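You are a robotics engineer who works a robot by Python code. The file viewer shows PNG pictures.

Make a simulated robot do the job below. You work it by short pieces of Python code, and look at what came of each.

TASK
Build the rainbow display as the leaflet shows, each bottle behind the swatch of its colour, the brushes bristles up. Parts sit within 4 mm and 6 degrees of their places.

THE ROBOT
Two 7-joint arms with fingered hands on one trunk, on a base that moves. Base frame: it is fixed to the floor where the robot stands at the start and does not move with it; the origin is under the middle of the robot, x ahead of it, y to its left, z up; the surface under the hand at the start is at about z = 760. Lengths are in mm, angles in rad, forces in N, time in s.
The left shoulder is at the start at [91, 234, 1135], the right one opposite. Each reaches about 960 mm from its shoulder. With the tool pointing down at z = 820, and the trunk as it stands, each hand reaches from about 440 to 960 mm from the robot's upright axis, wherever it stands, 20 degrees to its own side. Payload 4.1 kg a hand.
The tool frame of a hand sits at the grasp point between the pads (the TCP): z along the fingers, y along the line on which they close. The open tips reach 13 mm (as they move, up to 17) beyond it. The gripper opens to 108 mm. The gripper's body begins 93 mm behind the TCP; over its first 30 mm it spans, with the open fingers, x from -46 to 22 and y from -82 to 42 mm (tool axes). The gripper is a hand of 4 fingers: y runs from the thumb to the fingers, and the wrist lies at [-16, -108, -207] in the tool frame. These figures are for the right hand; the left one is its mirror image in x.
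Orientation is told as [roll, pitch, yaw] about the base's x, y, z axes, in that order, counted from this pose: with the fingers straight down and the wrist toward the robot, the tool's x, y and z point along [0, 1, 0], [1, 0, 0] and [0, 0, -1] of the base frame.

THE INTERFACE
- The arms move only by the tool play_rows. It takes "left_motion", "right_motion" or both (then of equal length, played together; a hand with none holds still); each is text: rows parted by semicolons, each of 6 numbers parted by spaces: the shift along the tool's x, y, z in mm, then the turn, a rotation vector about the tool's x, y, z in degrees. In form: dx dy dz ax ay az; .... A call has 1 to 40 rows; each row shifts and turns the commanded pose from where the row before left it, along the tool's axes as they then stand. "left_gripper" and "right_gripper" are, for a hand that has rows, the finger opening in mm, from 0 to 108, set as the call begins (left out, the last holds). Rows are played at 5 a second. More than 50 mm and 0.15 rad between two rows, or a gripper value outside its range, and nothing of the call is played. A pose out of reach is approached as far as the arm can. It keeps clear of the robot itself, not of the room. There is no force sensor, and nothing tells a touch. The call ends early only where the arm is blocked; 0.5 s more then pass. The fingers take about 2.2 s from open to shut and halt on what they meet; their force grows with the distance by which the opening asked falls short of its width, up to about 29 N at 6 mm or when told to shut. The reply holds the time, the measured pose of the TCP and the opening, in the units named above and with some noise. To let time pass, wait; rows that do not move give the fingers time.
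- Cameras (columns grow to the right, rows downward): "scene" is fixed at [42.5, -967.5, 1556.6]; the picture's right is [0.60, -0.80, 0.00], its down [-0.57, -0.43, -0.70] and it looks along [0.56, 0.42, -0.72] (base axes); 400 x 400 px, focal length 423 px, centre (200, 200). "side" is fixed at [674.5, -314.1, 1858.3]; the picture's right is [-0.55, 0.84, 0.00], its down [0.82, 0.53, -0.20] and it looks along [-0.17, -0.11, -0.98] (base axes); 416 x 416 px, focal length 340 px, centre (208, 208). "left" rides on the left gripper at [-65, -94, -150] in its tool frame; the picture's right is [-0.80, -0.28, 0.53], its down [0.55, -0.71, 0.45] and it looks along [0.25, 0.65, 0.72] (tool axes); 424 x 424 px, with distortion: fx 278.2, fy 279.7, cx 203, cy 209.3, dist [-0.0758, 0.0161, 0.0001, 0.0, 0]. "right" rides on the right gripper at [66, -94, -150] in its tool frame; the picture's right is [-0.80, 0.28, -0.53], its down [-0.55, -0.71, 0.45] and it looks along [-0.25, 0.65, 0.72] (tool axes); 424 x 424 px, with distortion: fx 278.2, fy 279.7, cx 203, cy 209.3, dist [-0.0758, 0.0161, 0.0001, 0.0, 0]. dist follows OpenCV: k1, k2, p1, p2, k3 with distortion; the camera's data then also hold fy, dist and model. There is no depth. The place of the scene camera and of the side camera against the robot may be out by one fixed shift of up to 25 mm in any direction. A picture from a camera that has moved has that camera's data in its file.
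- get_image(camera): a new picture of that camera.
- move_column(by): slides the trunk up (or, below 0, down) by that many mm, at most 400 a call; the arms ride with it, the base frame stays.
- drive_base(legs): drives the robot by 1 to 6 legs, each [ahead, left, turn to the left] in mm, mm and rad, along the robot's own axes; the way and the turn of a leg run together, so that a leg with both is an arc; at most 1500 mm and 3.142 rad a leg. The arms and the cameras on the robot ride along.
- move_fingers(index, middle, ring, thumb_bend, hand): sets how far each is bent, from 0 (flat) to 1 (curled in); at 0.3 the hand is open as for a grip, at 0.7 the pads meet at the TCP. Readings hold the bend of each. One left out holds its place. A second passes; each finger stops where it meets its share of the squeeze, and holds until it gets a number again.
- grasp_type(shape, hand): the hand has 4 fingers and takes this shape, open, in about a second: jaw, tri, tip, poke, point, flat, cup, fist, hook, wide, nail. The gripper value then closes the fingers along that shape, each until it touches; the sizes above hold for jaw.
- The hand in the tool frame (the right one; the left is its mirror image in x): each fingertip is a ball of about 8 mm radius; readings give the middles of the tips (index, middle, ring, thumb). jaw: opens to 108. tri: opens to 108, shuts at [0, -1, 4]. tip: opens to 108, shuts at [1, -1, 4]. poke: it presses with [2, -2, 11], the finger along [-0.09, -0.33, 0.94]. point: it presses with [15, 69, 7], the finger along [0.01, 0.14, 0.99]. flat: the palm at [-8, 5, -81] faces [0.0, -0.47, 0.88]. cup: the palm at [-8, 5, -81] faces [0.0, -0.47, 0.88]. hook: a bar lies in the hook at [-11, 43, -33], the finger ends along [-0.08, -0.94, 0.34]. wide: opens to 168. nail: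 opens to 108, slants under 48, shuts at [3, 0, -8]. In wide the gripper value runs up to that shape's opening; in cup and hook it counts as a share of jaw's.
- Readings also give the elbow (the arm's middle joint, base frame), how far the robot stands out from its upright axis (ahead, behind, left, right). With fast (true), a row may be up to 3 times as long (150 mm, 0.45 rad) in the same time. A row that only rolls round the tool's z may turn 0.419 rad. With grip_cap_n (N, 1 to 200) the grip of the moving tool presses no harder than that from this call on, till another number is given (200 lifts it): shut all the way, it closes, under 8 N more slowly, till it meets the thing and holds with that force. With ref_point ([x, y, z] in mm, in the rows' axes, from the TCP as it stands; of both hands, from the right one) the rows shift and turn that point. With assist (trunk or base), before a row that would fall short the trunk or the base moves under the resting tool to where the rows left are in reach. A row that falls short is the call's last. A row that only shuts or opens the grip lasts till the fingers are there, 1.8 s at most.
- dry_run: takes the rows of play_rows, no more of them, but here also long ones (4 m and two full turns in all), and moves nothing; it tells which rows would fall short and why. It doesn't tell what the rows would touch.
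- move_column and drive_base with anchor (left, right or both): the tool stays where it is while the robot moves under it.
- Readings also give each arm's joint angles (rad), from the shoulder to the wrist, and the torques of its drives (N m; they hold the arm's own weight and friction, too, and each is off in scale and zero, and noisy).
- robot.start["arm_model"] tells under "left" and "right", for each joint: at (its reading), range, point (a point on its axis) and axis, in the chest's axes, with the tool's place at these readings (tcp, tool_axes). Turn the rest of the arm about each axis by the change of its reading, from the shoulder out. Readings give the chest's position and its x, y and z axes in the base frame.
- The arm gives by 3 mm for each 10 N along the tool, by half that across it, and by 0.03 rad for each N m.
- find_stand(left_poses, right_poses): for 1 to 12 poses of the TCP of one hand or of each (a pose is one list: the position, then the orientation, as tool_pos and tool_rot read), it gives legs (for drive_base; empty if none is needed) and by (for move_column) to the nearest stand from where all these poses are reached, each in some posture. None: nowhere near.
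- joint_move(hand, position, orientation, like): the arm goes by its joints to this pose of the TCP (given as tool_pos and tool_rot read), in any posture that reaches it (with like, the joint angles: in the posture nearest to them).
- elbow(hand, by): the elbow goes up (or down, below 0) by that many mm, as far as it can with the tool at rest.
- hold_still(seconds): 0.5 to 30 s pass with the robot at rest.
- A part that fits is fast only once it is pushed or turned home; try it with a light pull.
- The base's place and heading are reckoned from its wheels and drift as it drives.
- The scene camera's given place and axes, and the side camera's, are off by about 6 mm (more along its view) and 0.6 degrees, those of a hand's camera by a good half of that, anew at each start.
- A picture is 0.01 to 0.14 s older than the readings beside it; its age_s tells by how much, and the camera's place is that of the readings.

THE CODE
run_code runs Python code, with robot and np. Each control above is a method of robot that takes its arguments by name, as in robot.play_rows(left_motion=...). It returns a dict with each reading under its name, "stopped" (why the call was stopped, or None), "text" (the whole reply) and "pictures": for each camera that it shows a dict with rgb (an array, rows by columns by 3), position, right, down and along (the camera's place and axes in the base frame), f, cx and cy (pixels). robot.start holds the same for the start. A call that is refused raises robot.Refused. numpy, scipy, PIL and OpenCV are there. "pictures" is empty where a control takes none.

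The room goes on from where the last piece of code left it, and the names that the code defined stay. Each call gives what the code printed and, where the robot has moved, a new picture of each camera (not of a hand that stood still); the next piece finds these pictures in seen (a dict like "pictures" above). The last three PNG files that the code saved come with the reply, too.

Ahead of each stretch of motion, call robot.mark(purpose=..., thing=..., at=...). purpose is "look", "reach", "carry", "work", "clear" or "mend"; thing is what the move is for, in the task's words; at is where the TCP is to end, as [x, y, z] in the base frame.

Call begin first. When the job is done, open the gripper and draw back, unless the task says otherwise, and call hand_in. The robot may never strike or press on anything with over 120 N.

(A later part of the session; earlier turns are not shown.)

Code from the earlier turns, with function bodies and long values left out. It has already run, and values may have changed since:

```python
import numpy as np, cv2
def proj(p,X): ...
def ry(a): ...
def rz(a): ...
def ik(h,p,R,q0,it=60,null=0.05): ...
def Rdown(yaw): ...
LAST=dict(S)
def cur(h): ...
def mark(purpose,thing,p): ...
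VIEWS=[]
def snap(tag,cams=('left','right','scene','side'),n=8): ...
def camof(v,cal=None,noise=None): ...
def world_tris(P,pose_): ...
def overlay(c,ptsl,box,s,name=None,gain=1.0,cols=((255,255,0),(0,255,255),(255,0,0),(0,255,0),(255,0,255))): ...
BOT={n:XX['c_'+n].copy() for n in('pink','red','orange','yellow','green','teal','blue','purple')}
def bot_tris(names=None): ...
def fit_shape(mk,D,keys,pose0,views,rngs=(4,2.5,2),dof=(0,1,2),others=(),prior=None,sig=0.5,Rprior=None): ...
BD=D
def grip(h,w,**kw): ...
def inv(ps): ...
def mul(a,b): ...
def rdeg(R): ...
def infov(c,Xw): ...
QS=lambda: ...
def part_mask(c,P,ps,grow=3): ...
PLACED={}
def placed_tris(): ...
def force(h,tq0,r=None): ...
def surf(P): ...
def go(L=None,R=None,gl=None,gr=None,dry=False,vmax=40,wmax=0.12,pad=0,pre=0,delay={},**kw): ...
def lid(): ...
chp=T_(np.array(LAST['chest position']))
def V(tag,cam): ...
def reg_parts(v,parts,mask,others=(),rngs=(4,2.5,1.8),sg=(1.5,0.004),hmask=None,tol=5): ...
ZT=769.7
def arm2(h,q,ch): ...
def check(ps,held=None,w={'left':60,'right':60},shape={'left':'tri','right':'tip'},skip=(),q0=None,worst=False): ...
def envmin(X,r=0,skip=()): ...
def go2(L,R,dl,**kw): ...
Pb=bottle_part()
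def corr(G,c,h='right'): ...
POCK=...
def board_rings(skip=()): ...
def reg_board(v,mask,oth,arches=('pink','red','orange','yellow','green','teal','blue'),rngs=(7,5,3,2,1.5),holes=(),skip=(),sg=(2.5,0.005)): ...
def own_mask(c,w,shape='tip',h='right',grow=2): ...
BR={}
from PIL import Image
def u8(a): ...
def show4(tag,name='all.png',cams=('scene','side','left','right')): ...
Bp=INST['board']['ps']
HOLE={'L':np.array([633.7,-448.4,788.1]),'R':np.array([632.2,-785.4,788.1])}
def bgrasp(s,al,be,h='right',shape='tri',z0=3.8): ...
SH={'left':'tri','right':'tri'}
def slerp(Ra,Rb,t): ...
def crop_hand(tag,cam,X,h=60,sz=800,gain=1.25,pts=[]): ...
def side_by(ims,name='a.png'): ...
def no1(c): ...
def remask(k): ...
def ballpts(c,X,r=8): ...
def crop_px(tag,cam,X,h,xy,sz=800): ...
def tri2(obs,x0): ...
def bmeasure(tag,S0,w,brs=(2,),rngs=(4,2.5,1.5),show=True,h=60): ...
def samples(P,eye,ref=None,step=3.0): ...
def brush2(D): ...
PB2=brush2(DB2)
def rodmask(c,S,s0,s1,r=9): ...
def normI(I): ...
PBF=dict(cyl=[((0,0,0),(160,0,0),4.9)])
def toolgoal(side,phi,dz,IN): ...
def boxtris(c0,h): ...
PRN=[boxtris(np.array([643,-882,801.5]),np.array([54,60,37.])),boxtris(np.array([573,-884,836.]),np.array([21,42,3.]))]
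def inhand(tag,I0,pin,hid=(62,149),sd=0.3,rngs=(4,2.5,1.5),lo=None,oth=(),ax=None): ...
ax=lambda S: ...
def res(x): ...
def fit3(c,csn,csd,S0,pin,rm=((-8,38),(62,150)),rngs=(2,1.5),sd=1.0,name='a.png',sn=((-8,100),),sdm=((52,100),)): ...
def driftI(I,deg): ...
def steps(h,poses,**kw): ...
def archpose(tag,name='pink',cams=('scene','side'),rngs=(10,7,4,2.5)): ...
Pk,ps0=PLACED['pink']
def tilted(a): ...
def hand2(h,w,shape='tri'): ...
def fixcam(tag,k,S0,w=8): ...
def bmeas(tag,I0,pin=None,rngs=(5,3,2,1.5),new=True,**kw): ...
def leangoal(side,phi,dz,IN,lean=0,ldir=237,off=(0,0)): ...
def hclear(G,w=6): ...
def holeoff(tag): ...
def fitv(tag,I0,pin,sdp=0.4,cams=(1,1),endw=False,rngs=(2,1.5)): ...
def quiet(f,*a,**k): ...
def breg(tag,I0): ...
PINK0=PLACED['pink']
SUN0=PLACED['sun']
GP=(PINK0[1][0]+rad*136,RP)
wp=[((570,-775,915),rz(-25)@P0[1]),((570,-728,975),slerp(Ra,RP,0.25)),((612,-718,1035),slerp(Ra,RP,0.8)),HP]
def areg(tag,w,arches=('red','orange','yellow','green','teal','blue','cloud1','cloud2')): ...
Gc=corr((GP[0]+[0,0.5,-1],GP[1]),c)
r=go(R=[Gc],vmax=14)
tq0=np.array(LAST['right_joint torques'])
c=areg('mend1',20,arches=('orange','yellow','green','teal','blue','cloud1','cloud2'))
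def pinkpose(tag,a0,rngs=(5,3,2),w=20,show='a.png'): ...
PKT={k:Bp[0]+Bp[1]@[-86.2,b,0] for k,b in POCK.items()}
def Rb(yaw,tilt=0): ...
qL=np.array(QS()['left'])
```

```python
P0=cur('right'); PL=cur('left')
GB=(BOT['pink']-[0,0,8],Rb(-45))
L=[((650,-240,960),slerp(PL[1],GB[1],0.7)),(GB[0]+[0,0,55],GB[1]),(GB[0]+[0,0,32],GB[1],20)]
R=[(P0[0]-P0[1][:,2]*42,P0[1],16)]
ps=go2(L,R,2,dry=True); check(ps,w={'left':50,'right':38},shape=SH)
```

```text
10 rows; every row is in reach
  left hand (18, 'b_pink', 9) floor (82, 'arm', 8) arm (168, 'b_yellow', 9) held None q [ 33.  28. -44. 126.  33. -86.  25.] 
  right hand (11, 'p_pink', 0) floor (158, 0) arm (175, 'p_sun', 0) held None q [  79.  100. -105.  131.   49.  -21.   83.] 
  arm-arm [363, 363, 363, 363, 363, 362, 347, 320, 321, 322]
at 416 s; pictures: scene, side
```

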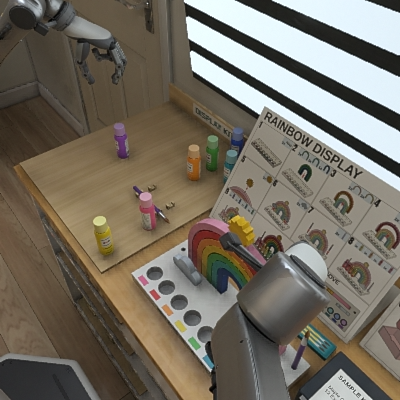

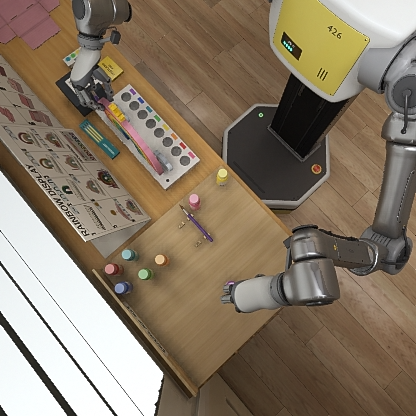

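```python
mark('reach','pink bottle',GB[0])
r=go2(L,R,2,gl=50,gr=38,pad=0); print(r['stopped'],LAST['left_fingertips'])
snap('hv_pinkb'); show4('hv_pinkb','a.png',('left','right'))
```

```text
left at [ 618.07 -325.17  893.04] err [-1.86  3.77 -0.24] w 49.0 q [ 29.  22. -39. 125.  30. -90.  19.] t 419.0
right at [ 633.31 -708.17  999.16] err [ 0.55  0.37 -1.22] w 38.1 q [  86.  101. -113.  131.   46.  -19.   86.] t 419.0
None [[-10.0, 31.7, 3.9], [8.5, 33.6, 3.9], [27.1, -7.2, -60.1], [3.0, -32.7, 2.2]]
at 419 s; pictures: scene, right, left, side, a.png
```

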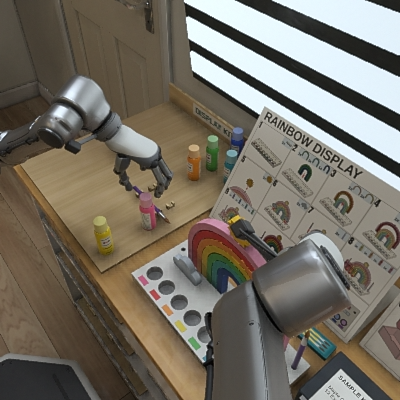

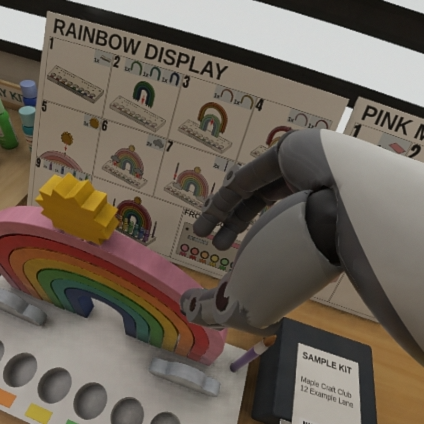

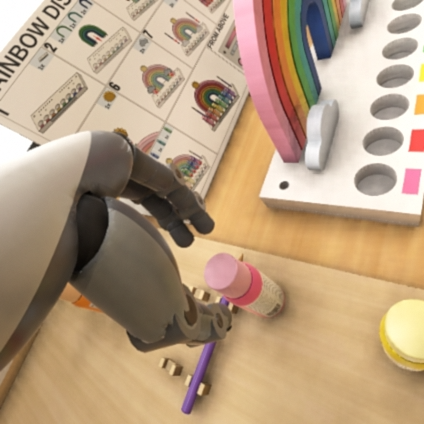

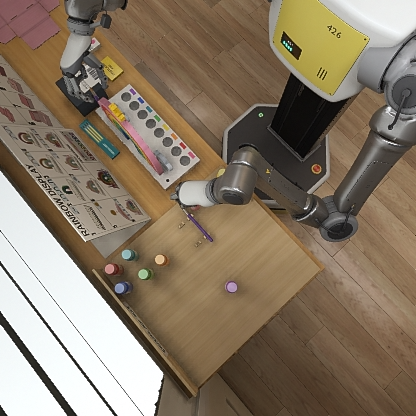

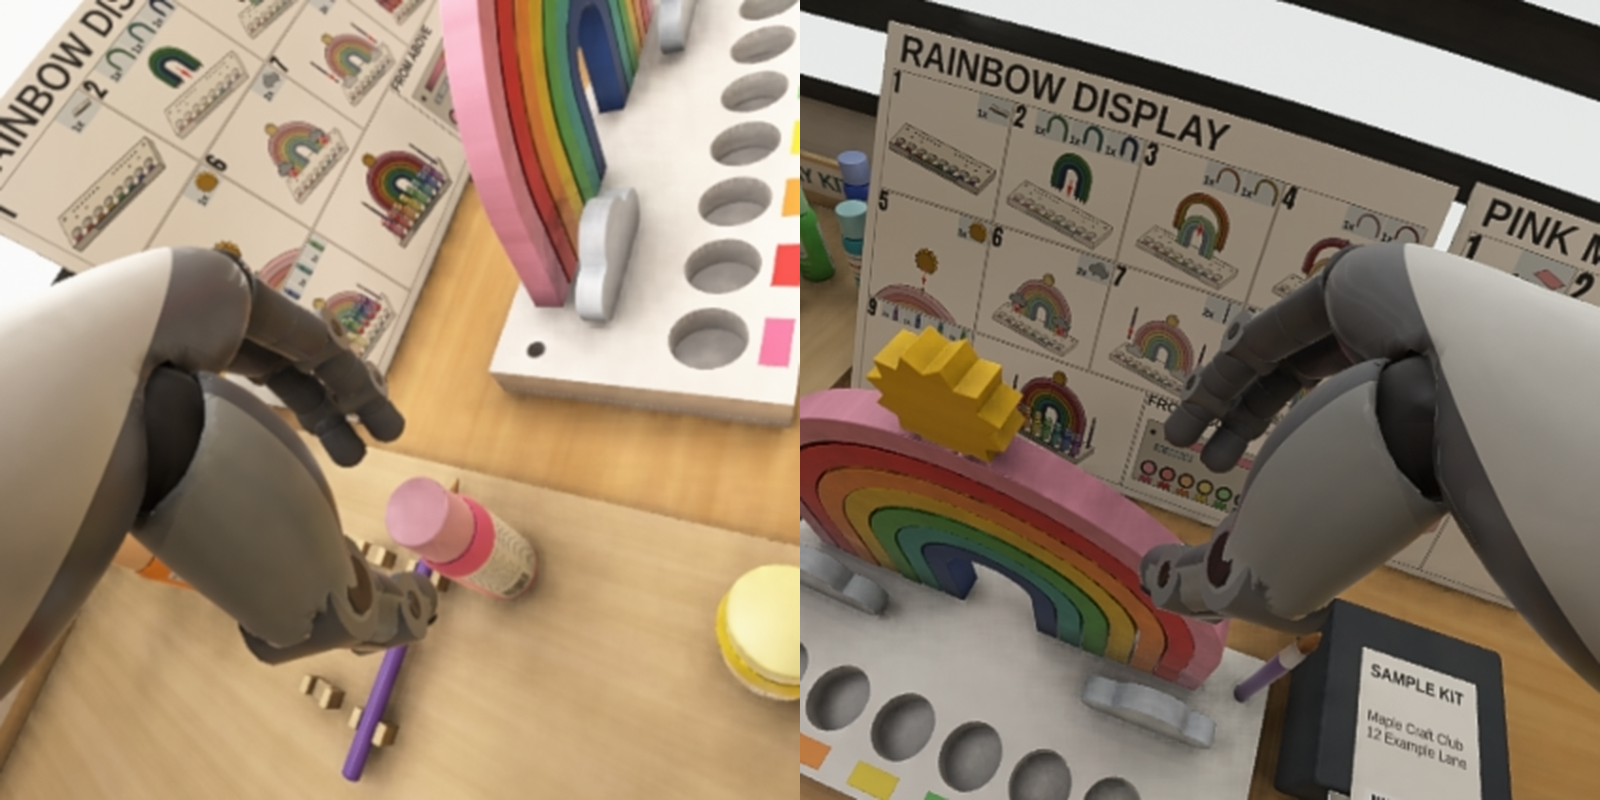

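```python
ARC=('pink','red','orange','yellow','green','teal','blue','cloud1','cloud2')
def hreg(tag,h,w,extra=None,skip=(),arches=ARC,oth=None):
    v=V(tag,h); v['noise']=np.zeros(6); c=camof(v); mk=own_mask(c,w,'tri',h)
    if extra is not None: mk=mk|extra(c)
    reg_board(v,mk,placed_tris()+PRN+(oth or []),arches=arches,skip=skip); c=camof(v); print('  true-reading',h,c['tool'][0]-v['readpose'][0]); return c
cr=hreg('hv_pinkb','right',38); cl=hreg('hv_pinkb','left',50)
mr=own_mask(cr,38,'tri'); ml=own_mask(cl,50,'tri','left')
for k in('sun','pink'):
    P,ps=PLACED[k]; S_,_,vis=fit_shape(lambda D:P,{},[],ps,[(cr,mr)]+([(cl,ml)] if k=='pink' else [(camof(V('hv_pinkb','side')),None)]),rngs=(3,2,1.5),dof=range(6),others=[world_tris(*PLACED[n]) for n in PLACED if n!=k]+[lid()]); print(k,S_[0]-ps[0],rdeg(S_[1]@ps[1].T))
Sb,_,vis=fit_shape(lambda D:Pb,{},[],(np.array([*BOT['pink'][:2],ZT]),np.eye(3)),[(cl,ml)],rngs=(4,2.5,1.5),dof=(0,1)); print(Sb[0])
SIDE='L'
Sh,Dh,_=fit_shape(lambda D:dict(rings=[(0,0,D['r'])],cyl=[]),{'r':5.5},['r'],(HOLE['L'].copy(),np.eye(3)),[(cl,None)],rngs=(2.5,1.5,1.2),dof=(0,1)); print(Sh[0]-HOLE['L'],Dh)
a=np.linspace(0,6.28,40); rg=lambda c0,r:c0+r*np.c_[np.cos(a),np.sin(a),a*0]
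side_by([Image.fromarray(overlay(cl,[vis[0]],(190,235,300,335),7.5,None,1.0)),crop_hand('hv_pinkb','left',PKT['pink'],35,gain=1.0,pts=[rg(PKT['pink'],17.7),rg(PKT['pink']-[0,0,16],17.7)])])
```

```text
reg right 1793 0 [-1.04 -1.59  1.07] [ 0.29 -0.17 -0.16] res 0.07 holes 
  true-reading right [-1.85 -2.28 -0.67]
  reg left 1116 0 [-0.01 -1.23 -0.76] [ 0.01 -0.12 -0.07] res 0.06 holes 
  true-reading left [-0.33 -0.97 -0.63]
  fit n [100, 97] med 0.14 sd [0.17 0.16 0.21 0.51 0.75 0.77]
sun [ 0.72  0.56 -1.15] [0.3  0.03 0.39]
  fit n [258, 170] med 0.08 sd [0.12 0.13 0.3  0.35 0.11 0.08]
pink [0.09 0.2  0.08] [ 0.25 -0.09  0.03]
  fit n [137] med 0.48 sd [0.14 0.1 ]
[ 620.16 -329.91  769.7 ]
  fit n [14] med 0.03 sd [0.23 0.23 0.16]
[ 0.04 -0.59  0.  ] {'r': 5.15470211157672}
at 419 s; pictures: a.png
```

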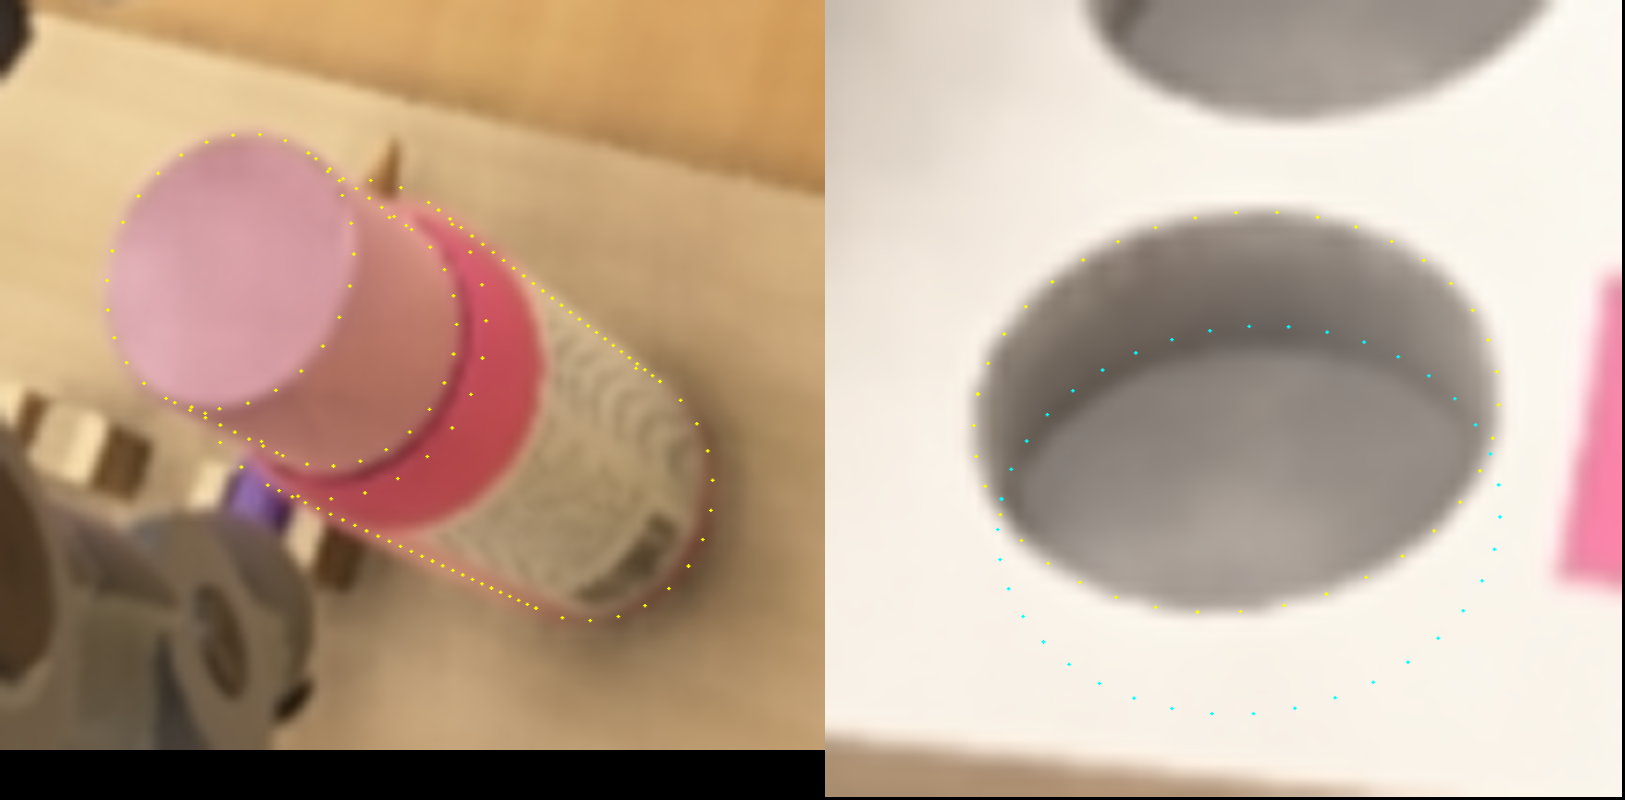

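```python
HOLE['L']=np.array([633.7,-448.9,788.1]); HOLE['R']=HOLE['R']+[-0.7,0.3,0]
BOT['pink']=np.array([620.15,-329.85,ZT+BD['H']])
def bgoalL(top,R,dep=8): return (np.array(top)-[0,0,dep]-R@np.array([-0.6,1.9,0]),R)
GB=bgoalL(BOT['pink'],Rb(-45)); r=go(L=[corr(GB,cl,'left')],vmax=14)
tqL=np.array(LAST['left_joint torques']); grip('left',0,grip_cap_n=10); print(force('left',tqL))
snap('grip_pinkb',('left','scene','side')); cl=hreg('grip_pinkb','left',25); ml=own_mask(cl,25,'tri','left')
Sb,_,vis=fit_shape(lambda D:Pb,{},[],Sb,[(cl,ml)],rngs=(4,2.5,1.5),dof=(0,1,3,4)); print(Sb[0],rdeg(Sb[1])); INB=mul(inv(cl['tool']),Sb); print(INB[0],INB[0]+INB[1][:,2]*87)
side_by([Image.fromarray(overlay(cl,[vis[0]],(160,200,320,360),5,None,1.0)),crop_hand('grip_pinkb','scene',BOT['pink']-[0,0,20],80,gain=1.2)])
```

```text
left at [ 620.72 -327.11  862.38] err [ 1.48 -0.27  0.47] rot err [ 0.52 -0.25 -0.31] w 49.0 q [ 27.  22. -41. 122.  28. -86.  17.] t 420.3
left w 21.8 tips [[-8.0, 17.1, 3.9], [9.1, 14.8, 3.8], [26.7, -7.5, -61.8], [0.7, -21.7, 2.8]] at [ 620.97 -327.42  862.32] t 422.0
[ 0.68 -0.65 -0.57]
  reg left 799 0 [-0.48 -0.76  0.02] [-0.02 -0.06 -0.06] res 0.06 holes 
  true-reading left [-1.27 -1.04  0.45]
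  fit n [81] med 0.19 sd [0.27 0.15 0.31 0.37]
[ 622.04 -330.62  769.7 ] [-0.82 -1.29  0.  ]
[-1.42  3.14 92.63] [-1.18  0.58  5.67]
at 422 s; pictures: scene, left, side, a.png
```

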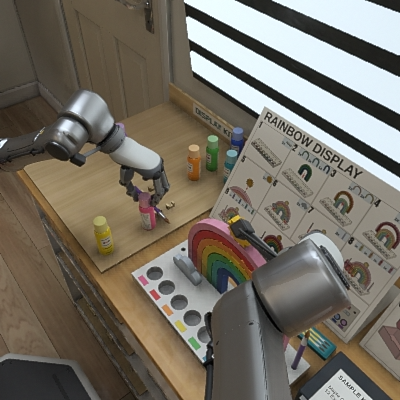

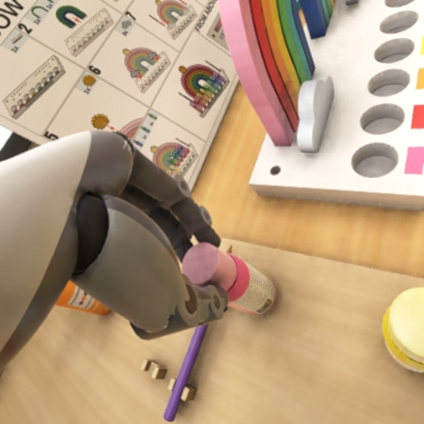

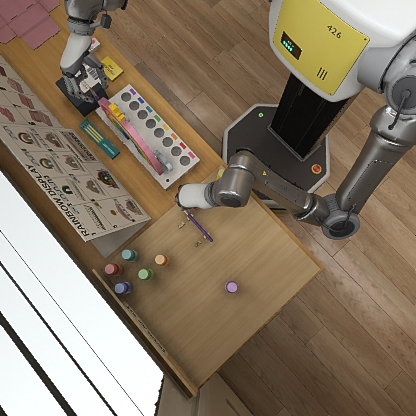

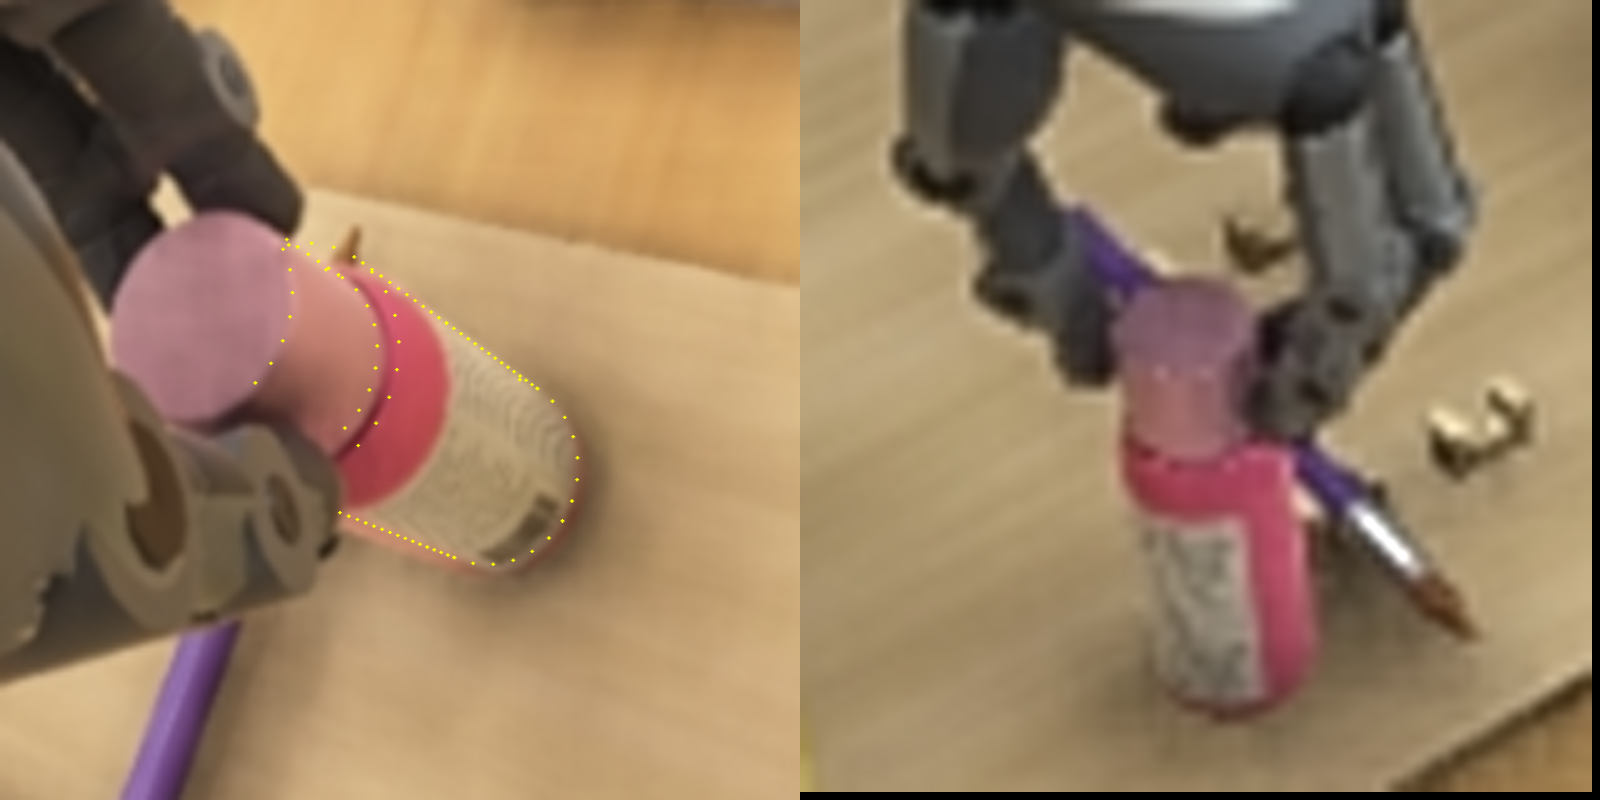

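```python
e_=np.array([148,0,261.]); e_/=np.linalg.norm(e_); O_=np.array([755,-394,766.])
def leafview(c,s=4,vr=(0,400),tr=(0,305)):
    vv,tt=np.meshgrid(np.arange(vr[0],vr[1],1/s),np.arange(tr[1],tr[0],-1/s)); X=O_+vv[...,None]*[0,-1,0]+tt[...,None]*e_
    uv=proj(c,X.reshape(-1,3)).reshape(*vv.shape,2).astype(np.float32)-0.5
    return u8(cv2.remap(c['rgb'].astype(np.float32),uv[...,0],uv[...,1],cv2.INTER_CUBIC)*1.3)
# best views of the last steps
best=[]
for i,v in enumerate(VIEWS):
    if v['cam'] in('left','right'):
        c_=camof(v); X=O_+np.array([0,-150,0])+60*e_; ok,uv=infov(c_,X[None])
        if ok[0] and not own_mask(c_,60,'tri',v['cam'])[int(uv[0,1]),int(uv[0,0])]:
            d=X-c_['position']; n=np.array([-e_[2],0,e_[0]]); best.append((np.linalg.norm(d)/np.sqrt(abs(d@n)/np.linalg.norm(d)),i,v['tag'],v['cam']))
best.sort(); print([(round(a),b,c_,d) for a,b,c_,d in best[:12]])
S_=Image.new('RGB',(1600,1500))
for j,(a_,i,_,_) in enumerate([best[0],best[3],best[8]]): S_.paste(Image.fromarray(leafview(camof(VIEWS[i]),4,(0,400),(50,175) if j==9 else (0,125))),(0,j*500))
S_.save('a.png')
Image.fromarray(leafview(camof(V('b0','scene')),4)).save('b.png')
```

```text
[(301, 67, 'mend_blue4', 'right'), (307, 63, 'mend_blue3', 'right'), (311, 59, 'mend_blue2', 'right'), (321, 51, 'press_blue', 'right'), (330, 55, 'mend_blue', 'right'), (331, 43, 'ins_blue3', 'right'), (332, 39, 'ins_blue2', 'right'), (334, 47, 'pull_blue', 'right'), (339, 35, 'ins_blue', 'right'), (341, 81, 'poke2', 'right'), (345, 77, 'poke1', 'right'), (345, 31, 'pre_blue2', 'right')]
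at 422 s; pictures: a.png, b.png
```

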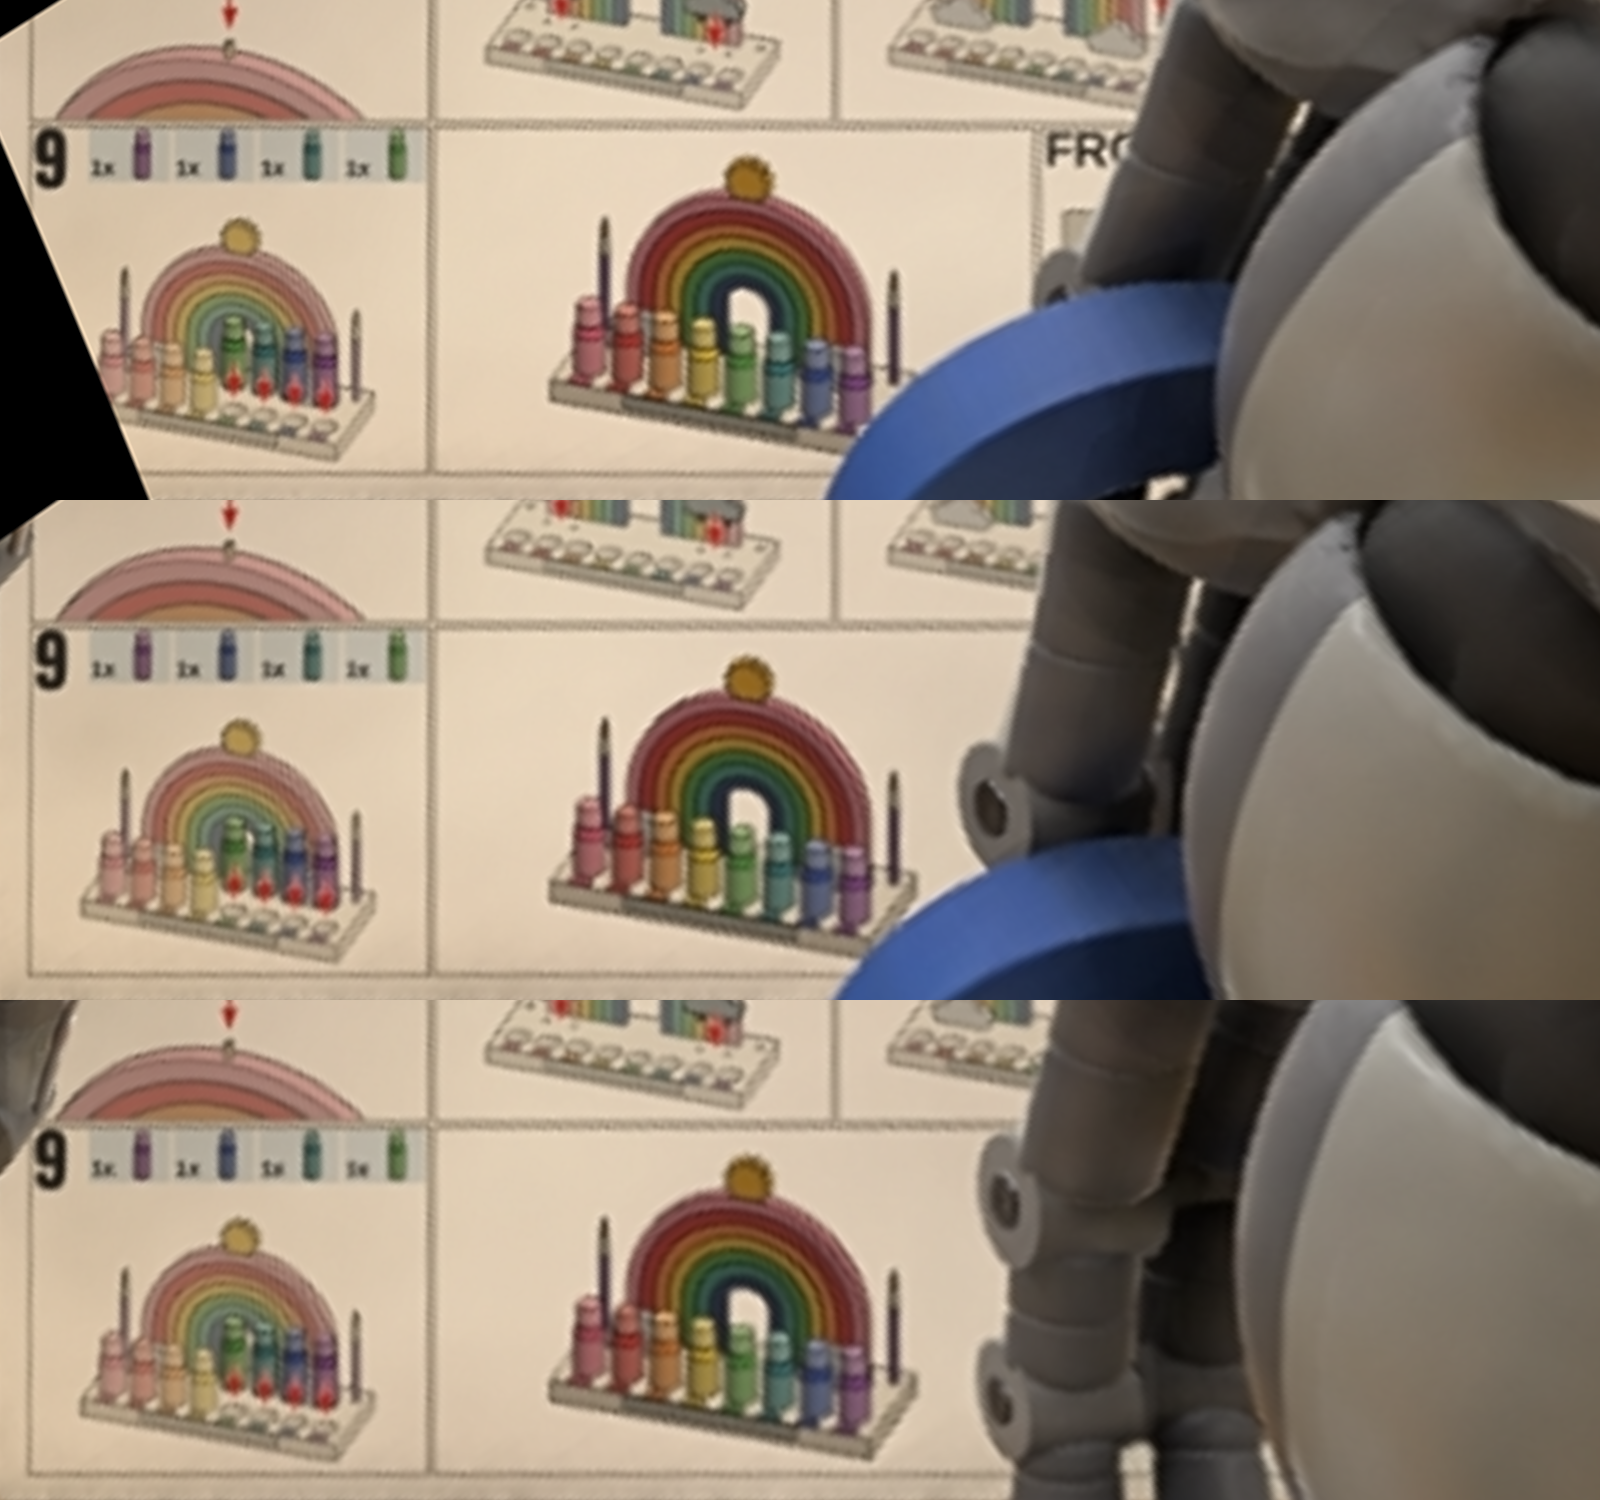

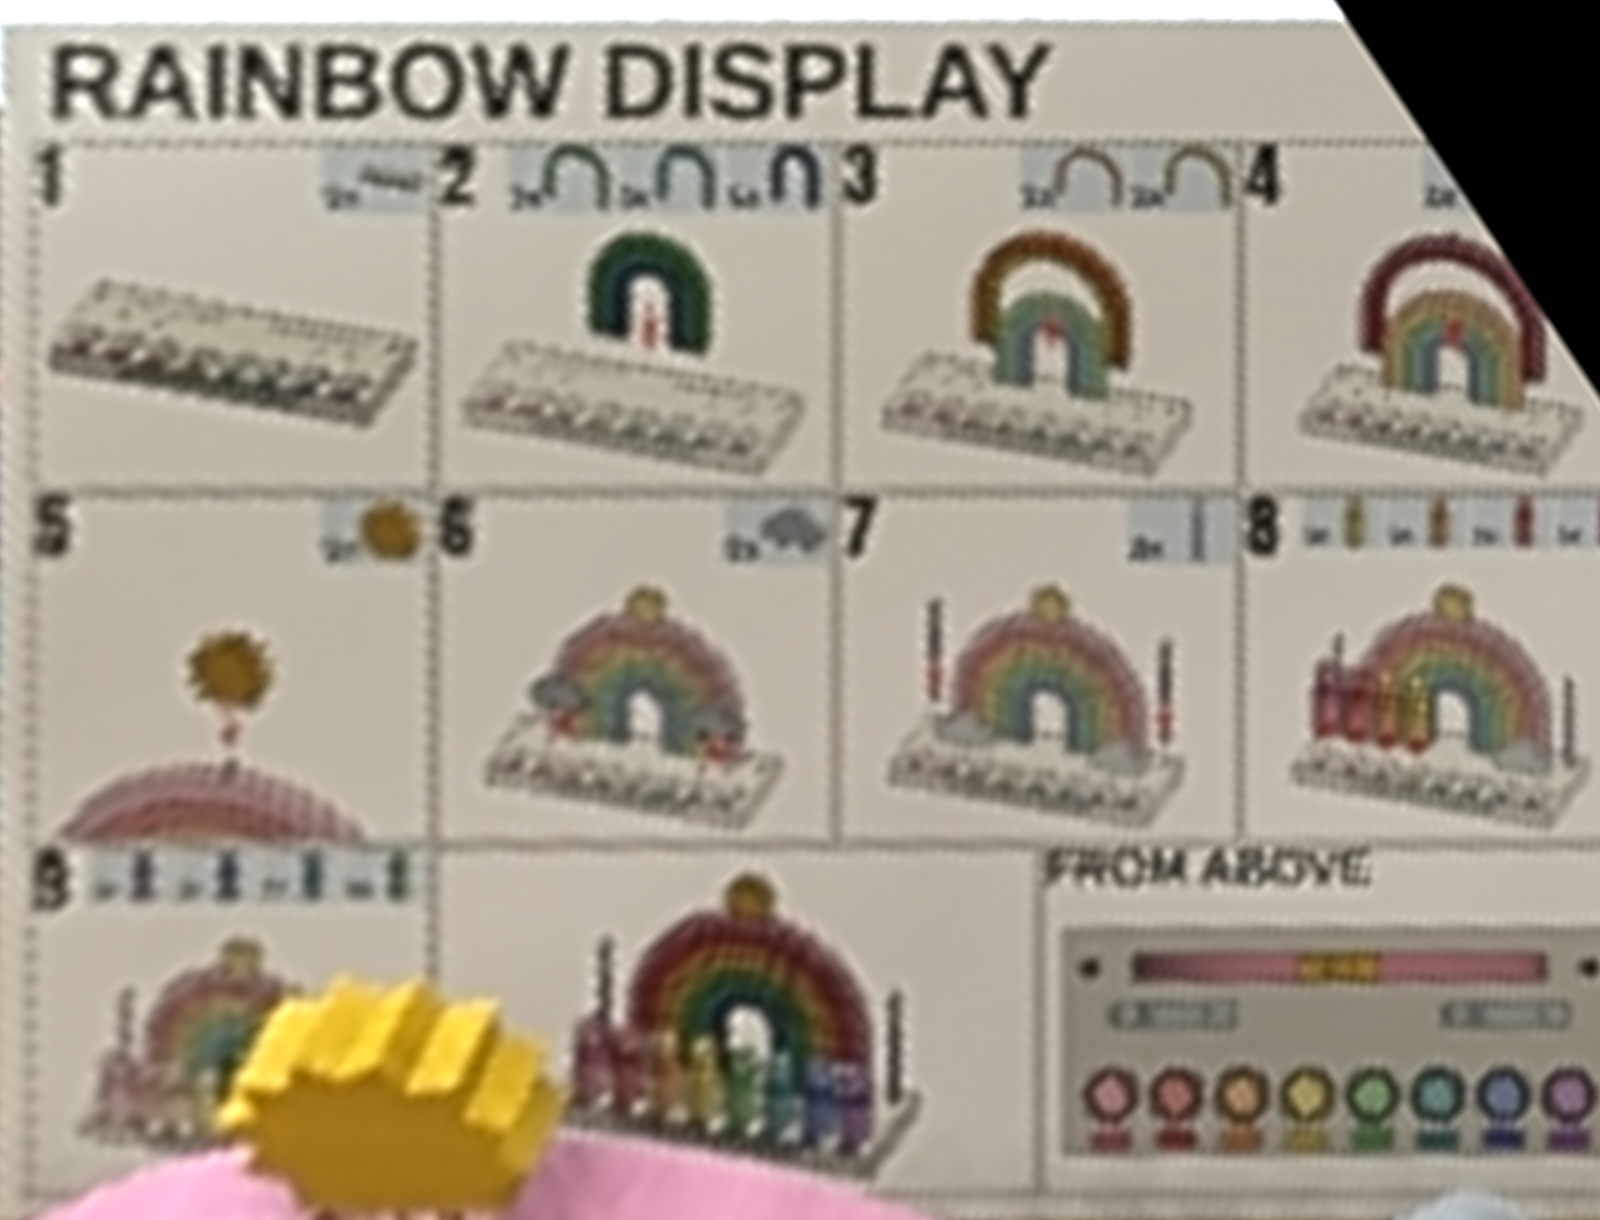

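```python
BOT0=dict(BOT); BOT.pop('pink'); INB=mul(inv(cl['tool']),(np.array([620.15,-329.85,ZT]),np.eye(3)))
PL=cur('left'); P0=cur('right')
L=[(PL[0]+[0,0,22],PL[1],14),(PL[0]+[0,25,50],PL[1],30),((635,-115,912),Rb(-48))]
g2=bgrasp(77,12,0,z0=1.9); G2=mul(BR[2],g2); print(G2[0]); H2=(G2[0]+[0,0,36],G2[1])
R=[((590,-700,1050),P0[1]),((548,-610,1040),slerp(P0[1],G2[1],0.4)),((560,-470,985),slerp(P0[1],G2[1],0.8)),((645,-310,900),G2[1]),(H2[0],H2[1],30)]
ps=go2(L,R,1,dry=True,vmax=42); check(ps,held=('left',Pb,INB),w={'left':25,'right':30},shape=SH,worst=True)
check({'left':[ps['left'][-1]],'right':[G2]},w={'left':25,'right':22},shape=SH,q0={'left':QS()['left'],'right':np.radians([52,20,-78,97,15,-81,100])})
```

```text
[ 657.8  -283.43  783.55]
18 rows; right hand would fall short: row 9, 10, 11, 12, 13, 14, 15, 16, 17, 18 (row 9: joint 1, 2, 4 at its end (1 is at the shoulder); short by 13.0 mm and 0.0 rad; the last pose is in reach with the trunk moved by -150.0 mm; with assist the robot looks for a place from which the rows are in reach)
left fingertips at the last pose, as now bent (base frame): [[583.0, -296.0, 906.0], [598.0, -285.0, 906.0], [604.0, -257.0, 971.0], [574.0, -257.0, 906.0]]
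right fingertips at the last pose, as now bent (base frame): [[591.0, -440.0, 819.0], [586.0, -458.0, 815.0], [545.0, -479.0, 874.0], [536.0, -437.0, 818.0]]
  left hand (65, 'b_purple', 8) floor (56, 'arm', 0) arm (142, 'b_yellow', 0) held (58, 'b_purple', 8) q [ 21.  52. -21. 127.  61. -75.   3.] [88, 97, 165, 214, 225, 230, 232, 204, 208]
  right hand (27, 'p_pink', 0) floor (36, 17) arm (38, 'p_sun', 17) held None q [  73.   27. -102.  108.   24.  -69.  124.] [207, 247, 217, 165, 172, 103, 58, 39, 32]
  arm-arm [327, 325, 333, 340, 345, 350, 352, 348, 321, 283, 246, 211, 178, 152, 130, 113, 104, 101]
  left hand (65, 'b_purple', 0) floor (113, 'arm', 0) arm (232, 'b_purple', 0) held None q [ 20.  46. -16. 127.  59. -81.   0.] 
  right hand (54, 'b_yellow', 0) floor (0, 0) arm (31, 'b_yellow', 0) held None q [ 49.  22. -79. 102.  13. -76.  99.] 
  arm-arm [103]
at 422 s; pictures: scene, side
```

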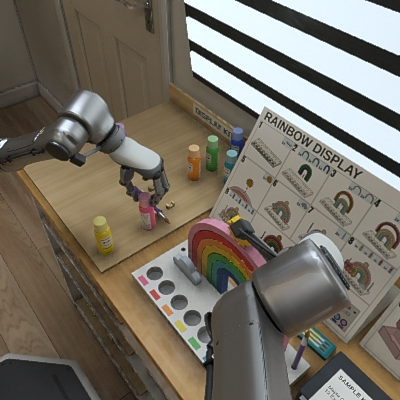

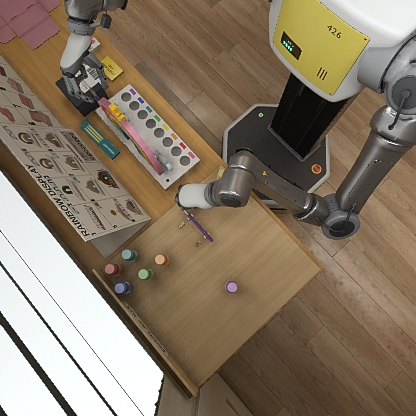

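```python
for R in [[((638,-712,1060),P0[1]),((645,-610,1085),slerp(P0[1],G2[1],0.4)),((650,-440,1060),slerp(P0[1],G2[1],0.8)),((657,-300,930),G2[1]),(H2[0],H2[1],30)],
          [((610,-712,1045),P0[1]),((590,-620,1075),slerp(P0[1],G2[1],0.3)),((600,-470,1030),slerp(P0[1],G2[1],0.6)),((650,-305,915),G2[1]),(H2[0],H2[1],30)]]:
    ps=go2(L,R,1,dry=True,vmax=42); check({'right':ps['right']},w={'left':25,'right':30},shape=SH,worst=True)
```

```text
19 rows; every row is in reach
  right hand (27, 'p_pink', 0) floor (36, 18) arm (35, 'p_sun', 18) held None q [  72.   27. -100.  108.   24.  -70.  122.] [198, 225, 215, 194, 174, 105, 64, 45, 37, 32]
  arm-arm [328, 331, 341, 322, 289, 254, 215, 175, 137, 100, 60, 19, -18, -41, -48, -55, -60, -57, -50]
19 rows; right hand would fall short: row 7 (row 7: joint 3, 4 at its end (1 is at the shoulder); short by 31.0 mm and 0.017 rad; the last pose is in reach with the trunk moved by -150.0 mm; with assist the robot looks for a place from which the rows are in reach)
left fingertips at the last pose, as now bent (base frame): [[583.0, -296.0, 906.0], [598.0, -285.0, 906.0], [604.0, -257.0, 971.0], [574.0, -257.0, 906.0]]
right fingertips at the last pose, as now bent (base frame): [[591.0, -440.0, 819.0], [586.0, -458.0, 815.0], [545.0, -479.0, 874.0], [536.0, -437.0, 818.0]]
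  right hand (22, 'p_sun', 5) floor (36, 18) arm (35, 'p_sun', 18) held None q [  71.   27. -100.  108.   23.  -70.  122.] [198, 226, 236, 206, 182, 125, 77, 48, 37, 32]
  arm-arm [328, 330, 336, 323, 291, 258, 217, 175, 133, 92, 53, 18, -10, -23, -46, -50, -58, -54, -50]
at 422 s; pictures: scene, side
```

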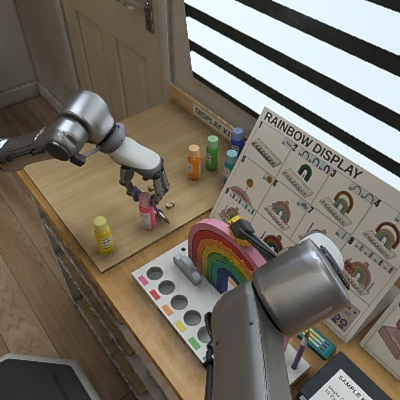

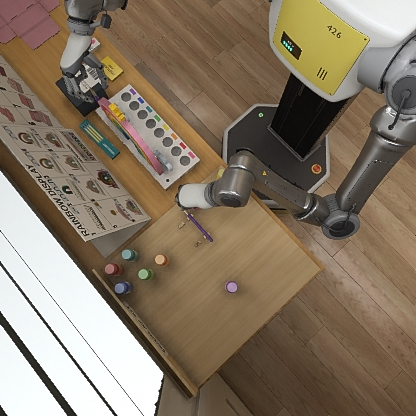

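```python
R=[((638,-712,1062),P0[1]),((645,-610,1090),slerp(P0[1],G2[1],0.4)),((650,-440,1062),slerp(P0[1],G2[1],0.8)),((657,-300,930),G2[1]),(H2[0],H2[1],30)]
ps=go2(L,R,1,dry=True,vmax=42); check(ps,held=('left',Pb,INB),w={'left':25,'right':30},shape=SH)
print([envmin(hand2('right',38,'tri')[0]@R_.T+p_,hand2('right',38,'tri')[1]) for p_,R_ in ps['right'][:12]])
```

```text
20 rows; every row is in reach
  left hand (65, 'b_purple', 8) floor (56, 'arm', 0) arm (142, 'b_yellow', 0) held (58, 'b_purple', 8) q [ 21.  53. -22. 127.  61. -75.   4.] 
  right hand (27, 'p_pink', 0) floor (36, 19) arm (35, 'p_sun', 19) held None q [  71.   27. -100.  108.   23.  -70.  122.] 
  arm-arm [327, 327, 341, 361, 361, 361, 362, 362, 335, 295, 256, 222, 189, 157, 138, 126, 113, 104, 102, 101]
[('p_pink', 29), ('p_pink', 35), ('p_sun', 55), ('p_sun', 63), ('p_sun', 46), ('p_sun', 39), ('p_sun', 47), ('p_sun', 62), ('p_sun', 79), ('p_sun', 102), ('p_pink', 115), ('p_pink', 116)]
at 422 s; pictures: scene, side
```

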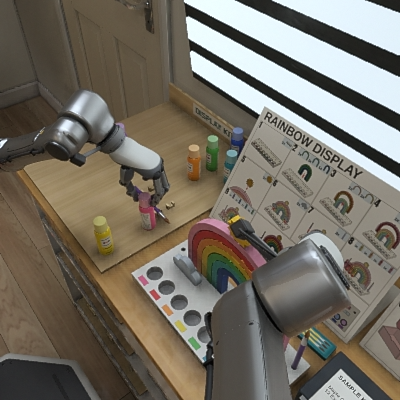

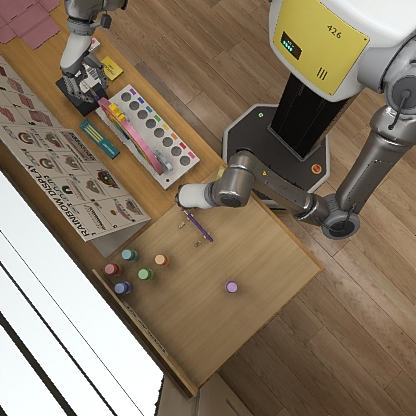

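```python
mark('reach','brush',G2[0])
r=go2(L,R,1,vmax=42,gr=22,pad=0); print(r['stopped'],LAST['right_fingertips'],LAST['left_fingertips'])
Xa,ra=arm2('right',np.array(QS()['right']),chp); print(envmin(Xa,ra))
snap('hv_b2'); show4('hv_b2','a.png',('left','right'))
```

```text
left at [ 633.71 -115.79  908.35] err [-1.29 -0.79 -3.65] w 20.4 q [ 19.  42. -15. 127.  58. -85.  -1.] t 427.2
right at [ 657.24 -283.06  821.09] err [-0.56  0.38  1.53] w 24.1 q [  82.   27. -111.  109.   25.  -65.  134.] t 427.2
None [[10.1, 18.8, 4.2], [-8.8, 19.3, 3.8], [-27.0, -8.3, -59.8], [-1.1, -20.0, 3.0]] [[-10.5, 16.9, 4.4], [10.2, 14.0, 4.1], [26.3, -5.0, -70.9], [0.6, -19.8, 3.0]]
('p_sun', 64)
at 427 s; pictures: scene, right, left, side, a.png
```

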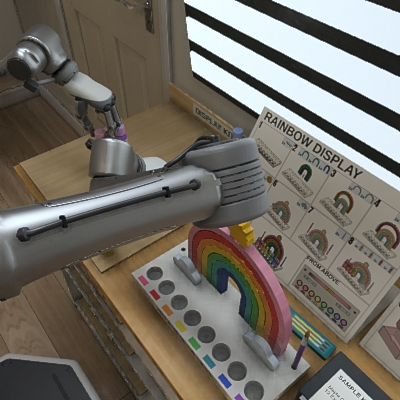

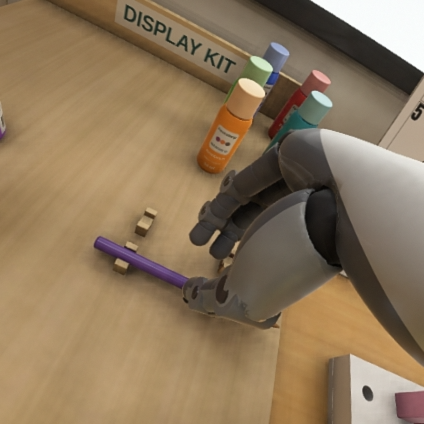

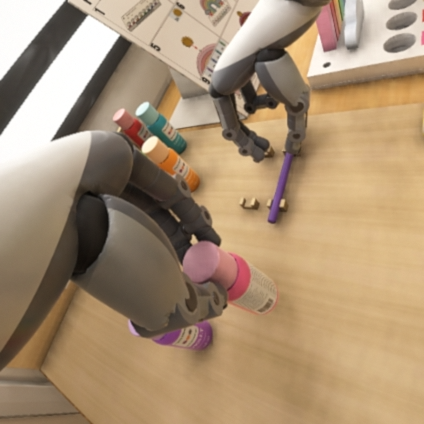

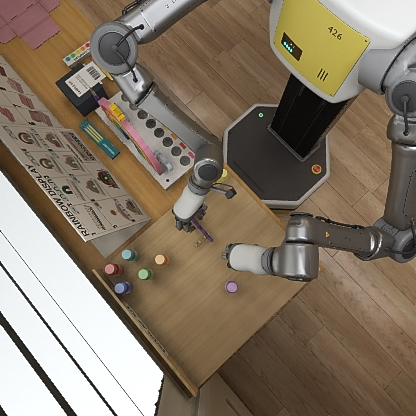

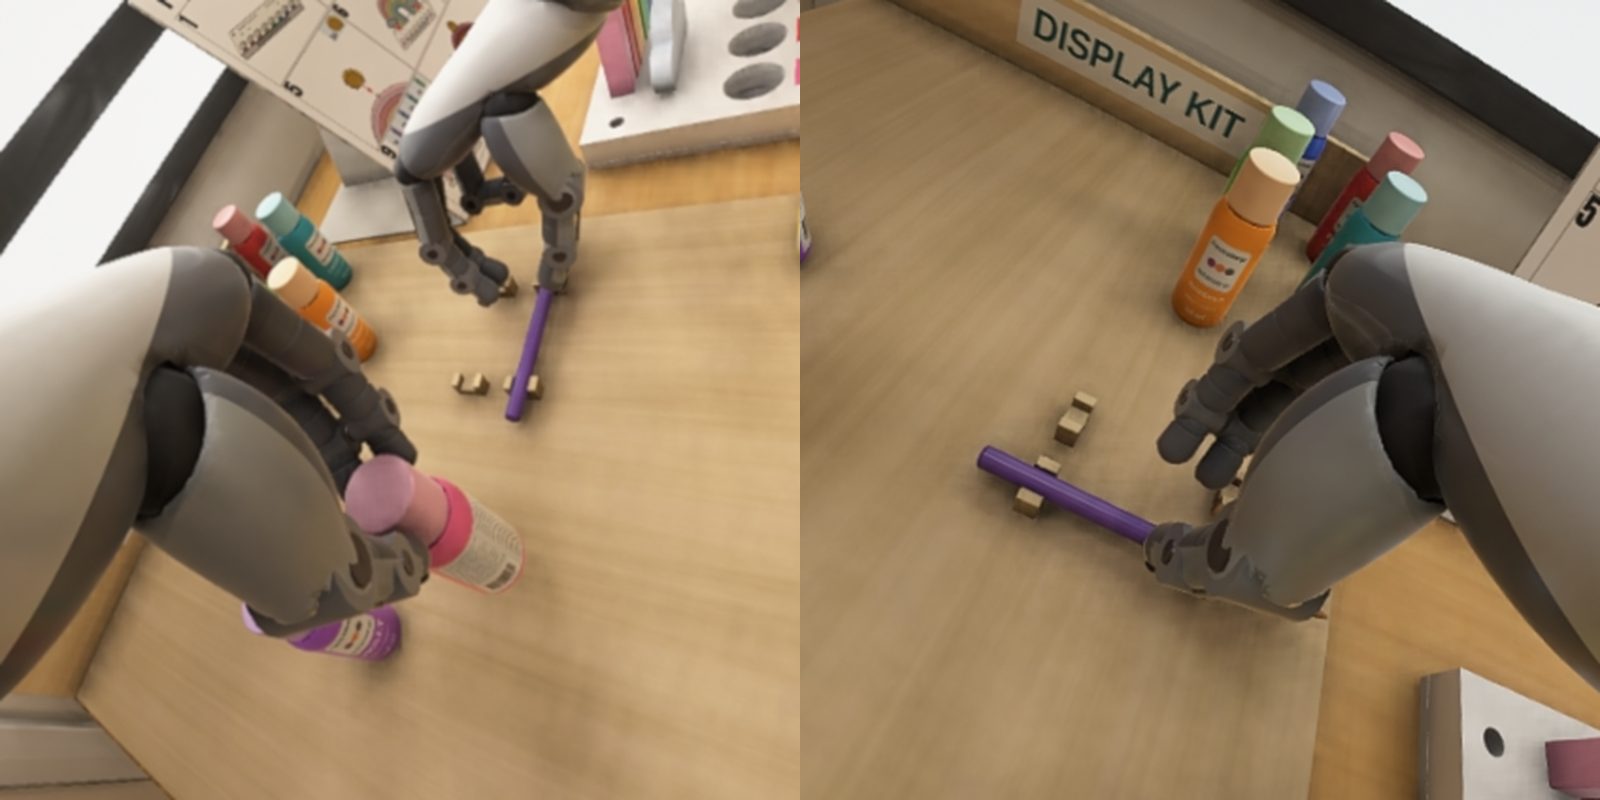

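```python
def rmask_in(c,w,T):
    So,ro=hand2('right',w,'tri'); X=So@T[1].T+T[0]; m=np.zeros(c['rgb'].shape[:2],np.uint8); d=(X-c['position'])@c['along']
    for a_,rr,z in zip(proj(c,X),ro,d):
        if z>rr+15 and np.abs(a_).max()<1500: cv2.circle(m,(int(a_[0]),int(a_[1])),int((rr+1.5)*c['f']/z+1),1,-1)
    return m>0
def kreg(tag,cam,w,S0=None,bots=('orange','green','teal','purple','red','yellow')):
    v=V(tag,cam); v['noise']=np.zeros(6); c=camof(v); Tr=camof(V(tag,'right'))['tool']
    mk=own_mask(c,w if cam=='right' else 25,'tri',cam)
    if cam=='left': mk=mk|rmask_in(c,w,Tr)|part_mask(c,Pb,mul(c['tool'],INB),5)
    if S0 is not None: mk=mk|part_mask(c,PBF,S0,4)
    parts=[(Pb,(BOT[k]-[0,0,BD['H']],np.eye(3))) for k in bots if k in BOT]+[board_rings(),(dict(rings=[(0,0,5.35)],cyl=[]),(HOLE['L'],np.eye(3))),PLACED['pink'],PLACED['cloud2']]
    reg_parts(v,parts,mk,bot_tris()+placed_tris()+[lid()],rngs=(5,3,2,1.5),sg=(2,0.004)); return camof(v)
def b2meas(tag,S0,w,hid=(62,149),hidl=(58,170),rngs=(4,2.5,1.5)):
    cr=kreg(tag,'right',w,S0); cl=kreg(tag,'left',w,S0)
    S,_,vis=fit_shape(lambda D:PB2,{},[],S0,[(cr,rodmask(cr,S0,*hid)),(cl,rodmask(cl,S0,*hidl))],rngs=rngs,dof=(0,1,2,3,5),sig=0.35)
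    I=mul(inv(cr['tool']),S); print('brush',S[0],'dir',np.round(S[1][:,0],3),'tool',cr['tool'][0]); print('rod in tool: end',I[0],'at x=9,0,-10',[I[0]+I[1][:,0]*(x-I[0][0])/I[1][0,0] for x in(9,0,-10)])
    Xc=S[0]+S[1][:,0]*70; side_by([crop_hand(tag,'right',Xc,95,pts=[ax(S)],gain=1.4),crop_hand(tag,'left',Xc,70,pts=[ax(S)],gain=1.3)]); return cr,S,I
c,S2,I=b2meas('hv_b2',BR[2],22,hid=(66,155),hidl=(90,170))
G2=mul(BR[2],g2); Gc=corr(G2,c); ps=go(R=[Gc],dry=True,vmax=14); check(ps,w={'left':25,'right':22},shape=SH,worst=True)
```

```text
reg right 433 0 [-0.46  0.86  1.14] [-0.1   0.34  0.14] res 0.16
  reg left 516 0 [-0.26 -0.22  1.51] [0.1  0.37 0.11] res 0.13
  fit n [56, 62] med 0.19 sd [0.2  0.09 0.39 0.75 0.35]
brush [ 656.99 -205.69  781.95] dir [-0.01 -1.    0.01] tool [ 656.79 -282.19  822.22]
rod in tool: end [66.63  0.72 55.09] at x=9,0,-10 [array([ 9.  ,  0.26, 42.16]), array([ 0.  ,  0.18, 40.15]), array([-10. ,   0.1,  37.9])]
5 rows; every row is in reach
  right hand (52, 'b_yellow', 4) floor (-1, 4) arm (29, 'p_sun', 4) held None q [  72.   25. -106.  104.   21.  -66.  127.] [33, 30, 28]
  arm-arm [100, 101, 102, 103, 103]
at 427 s; pictures: scene, side, a.png
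```

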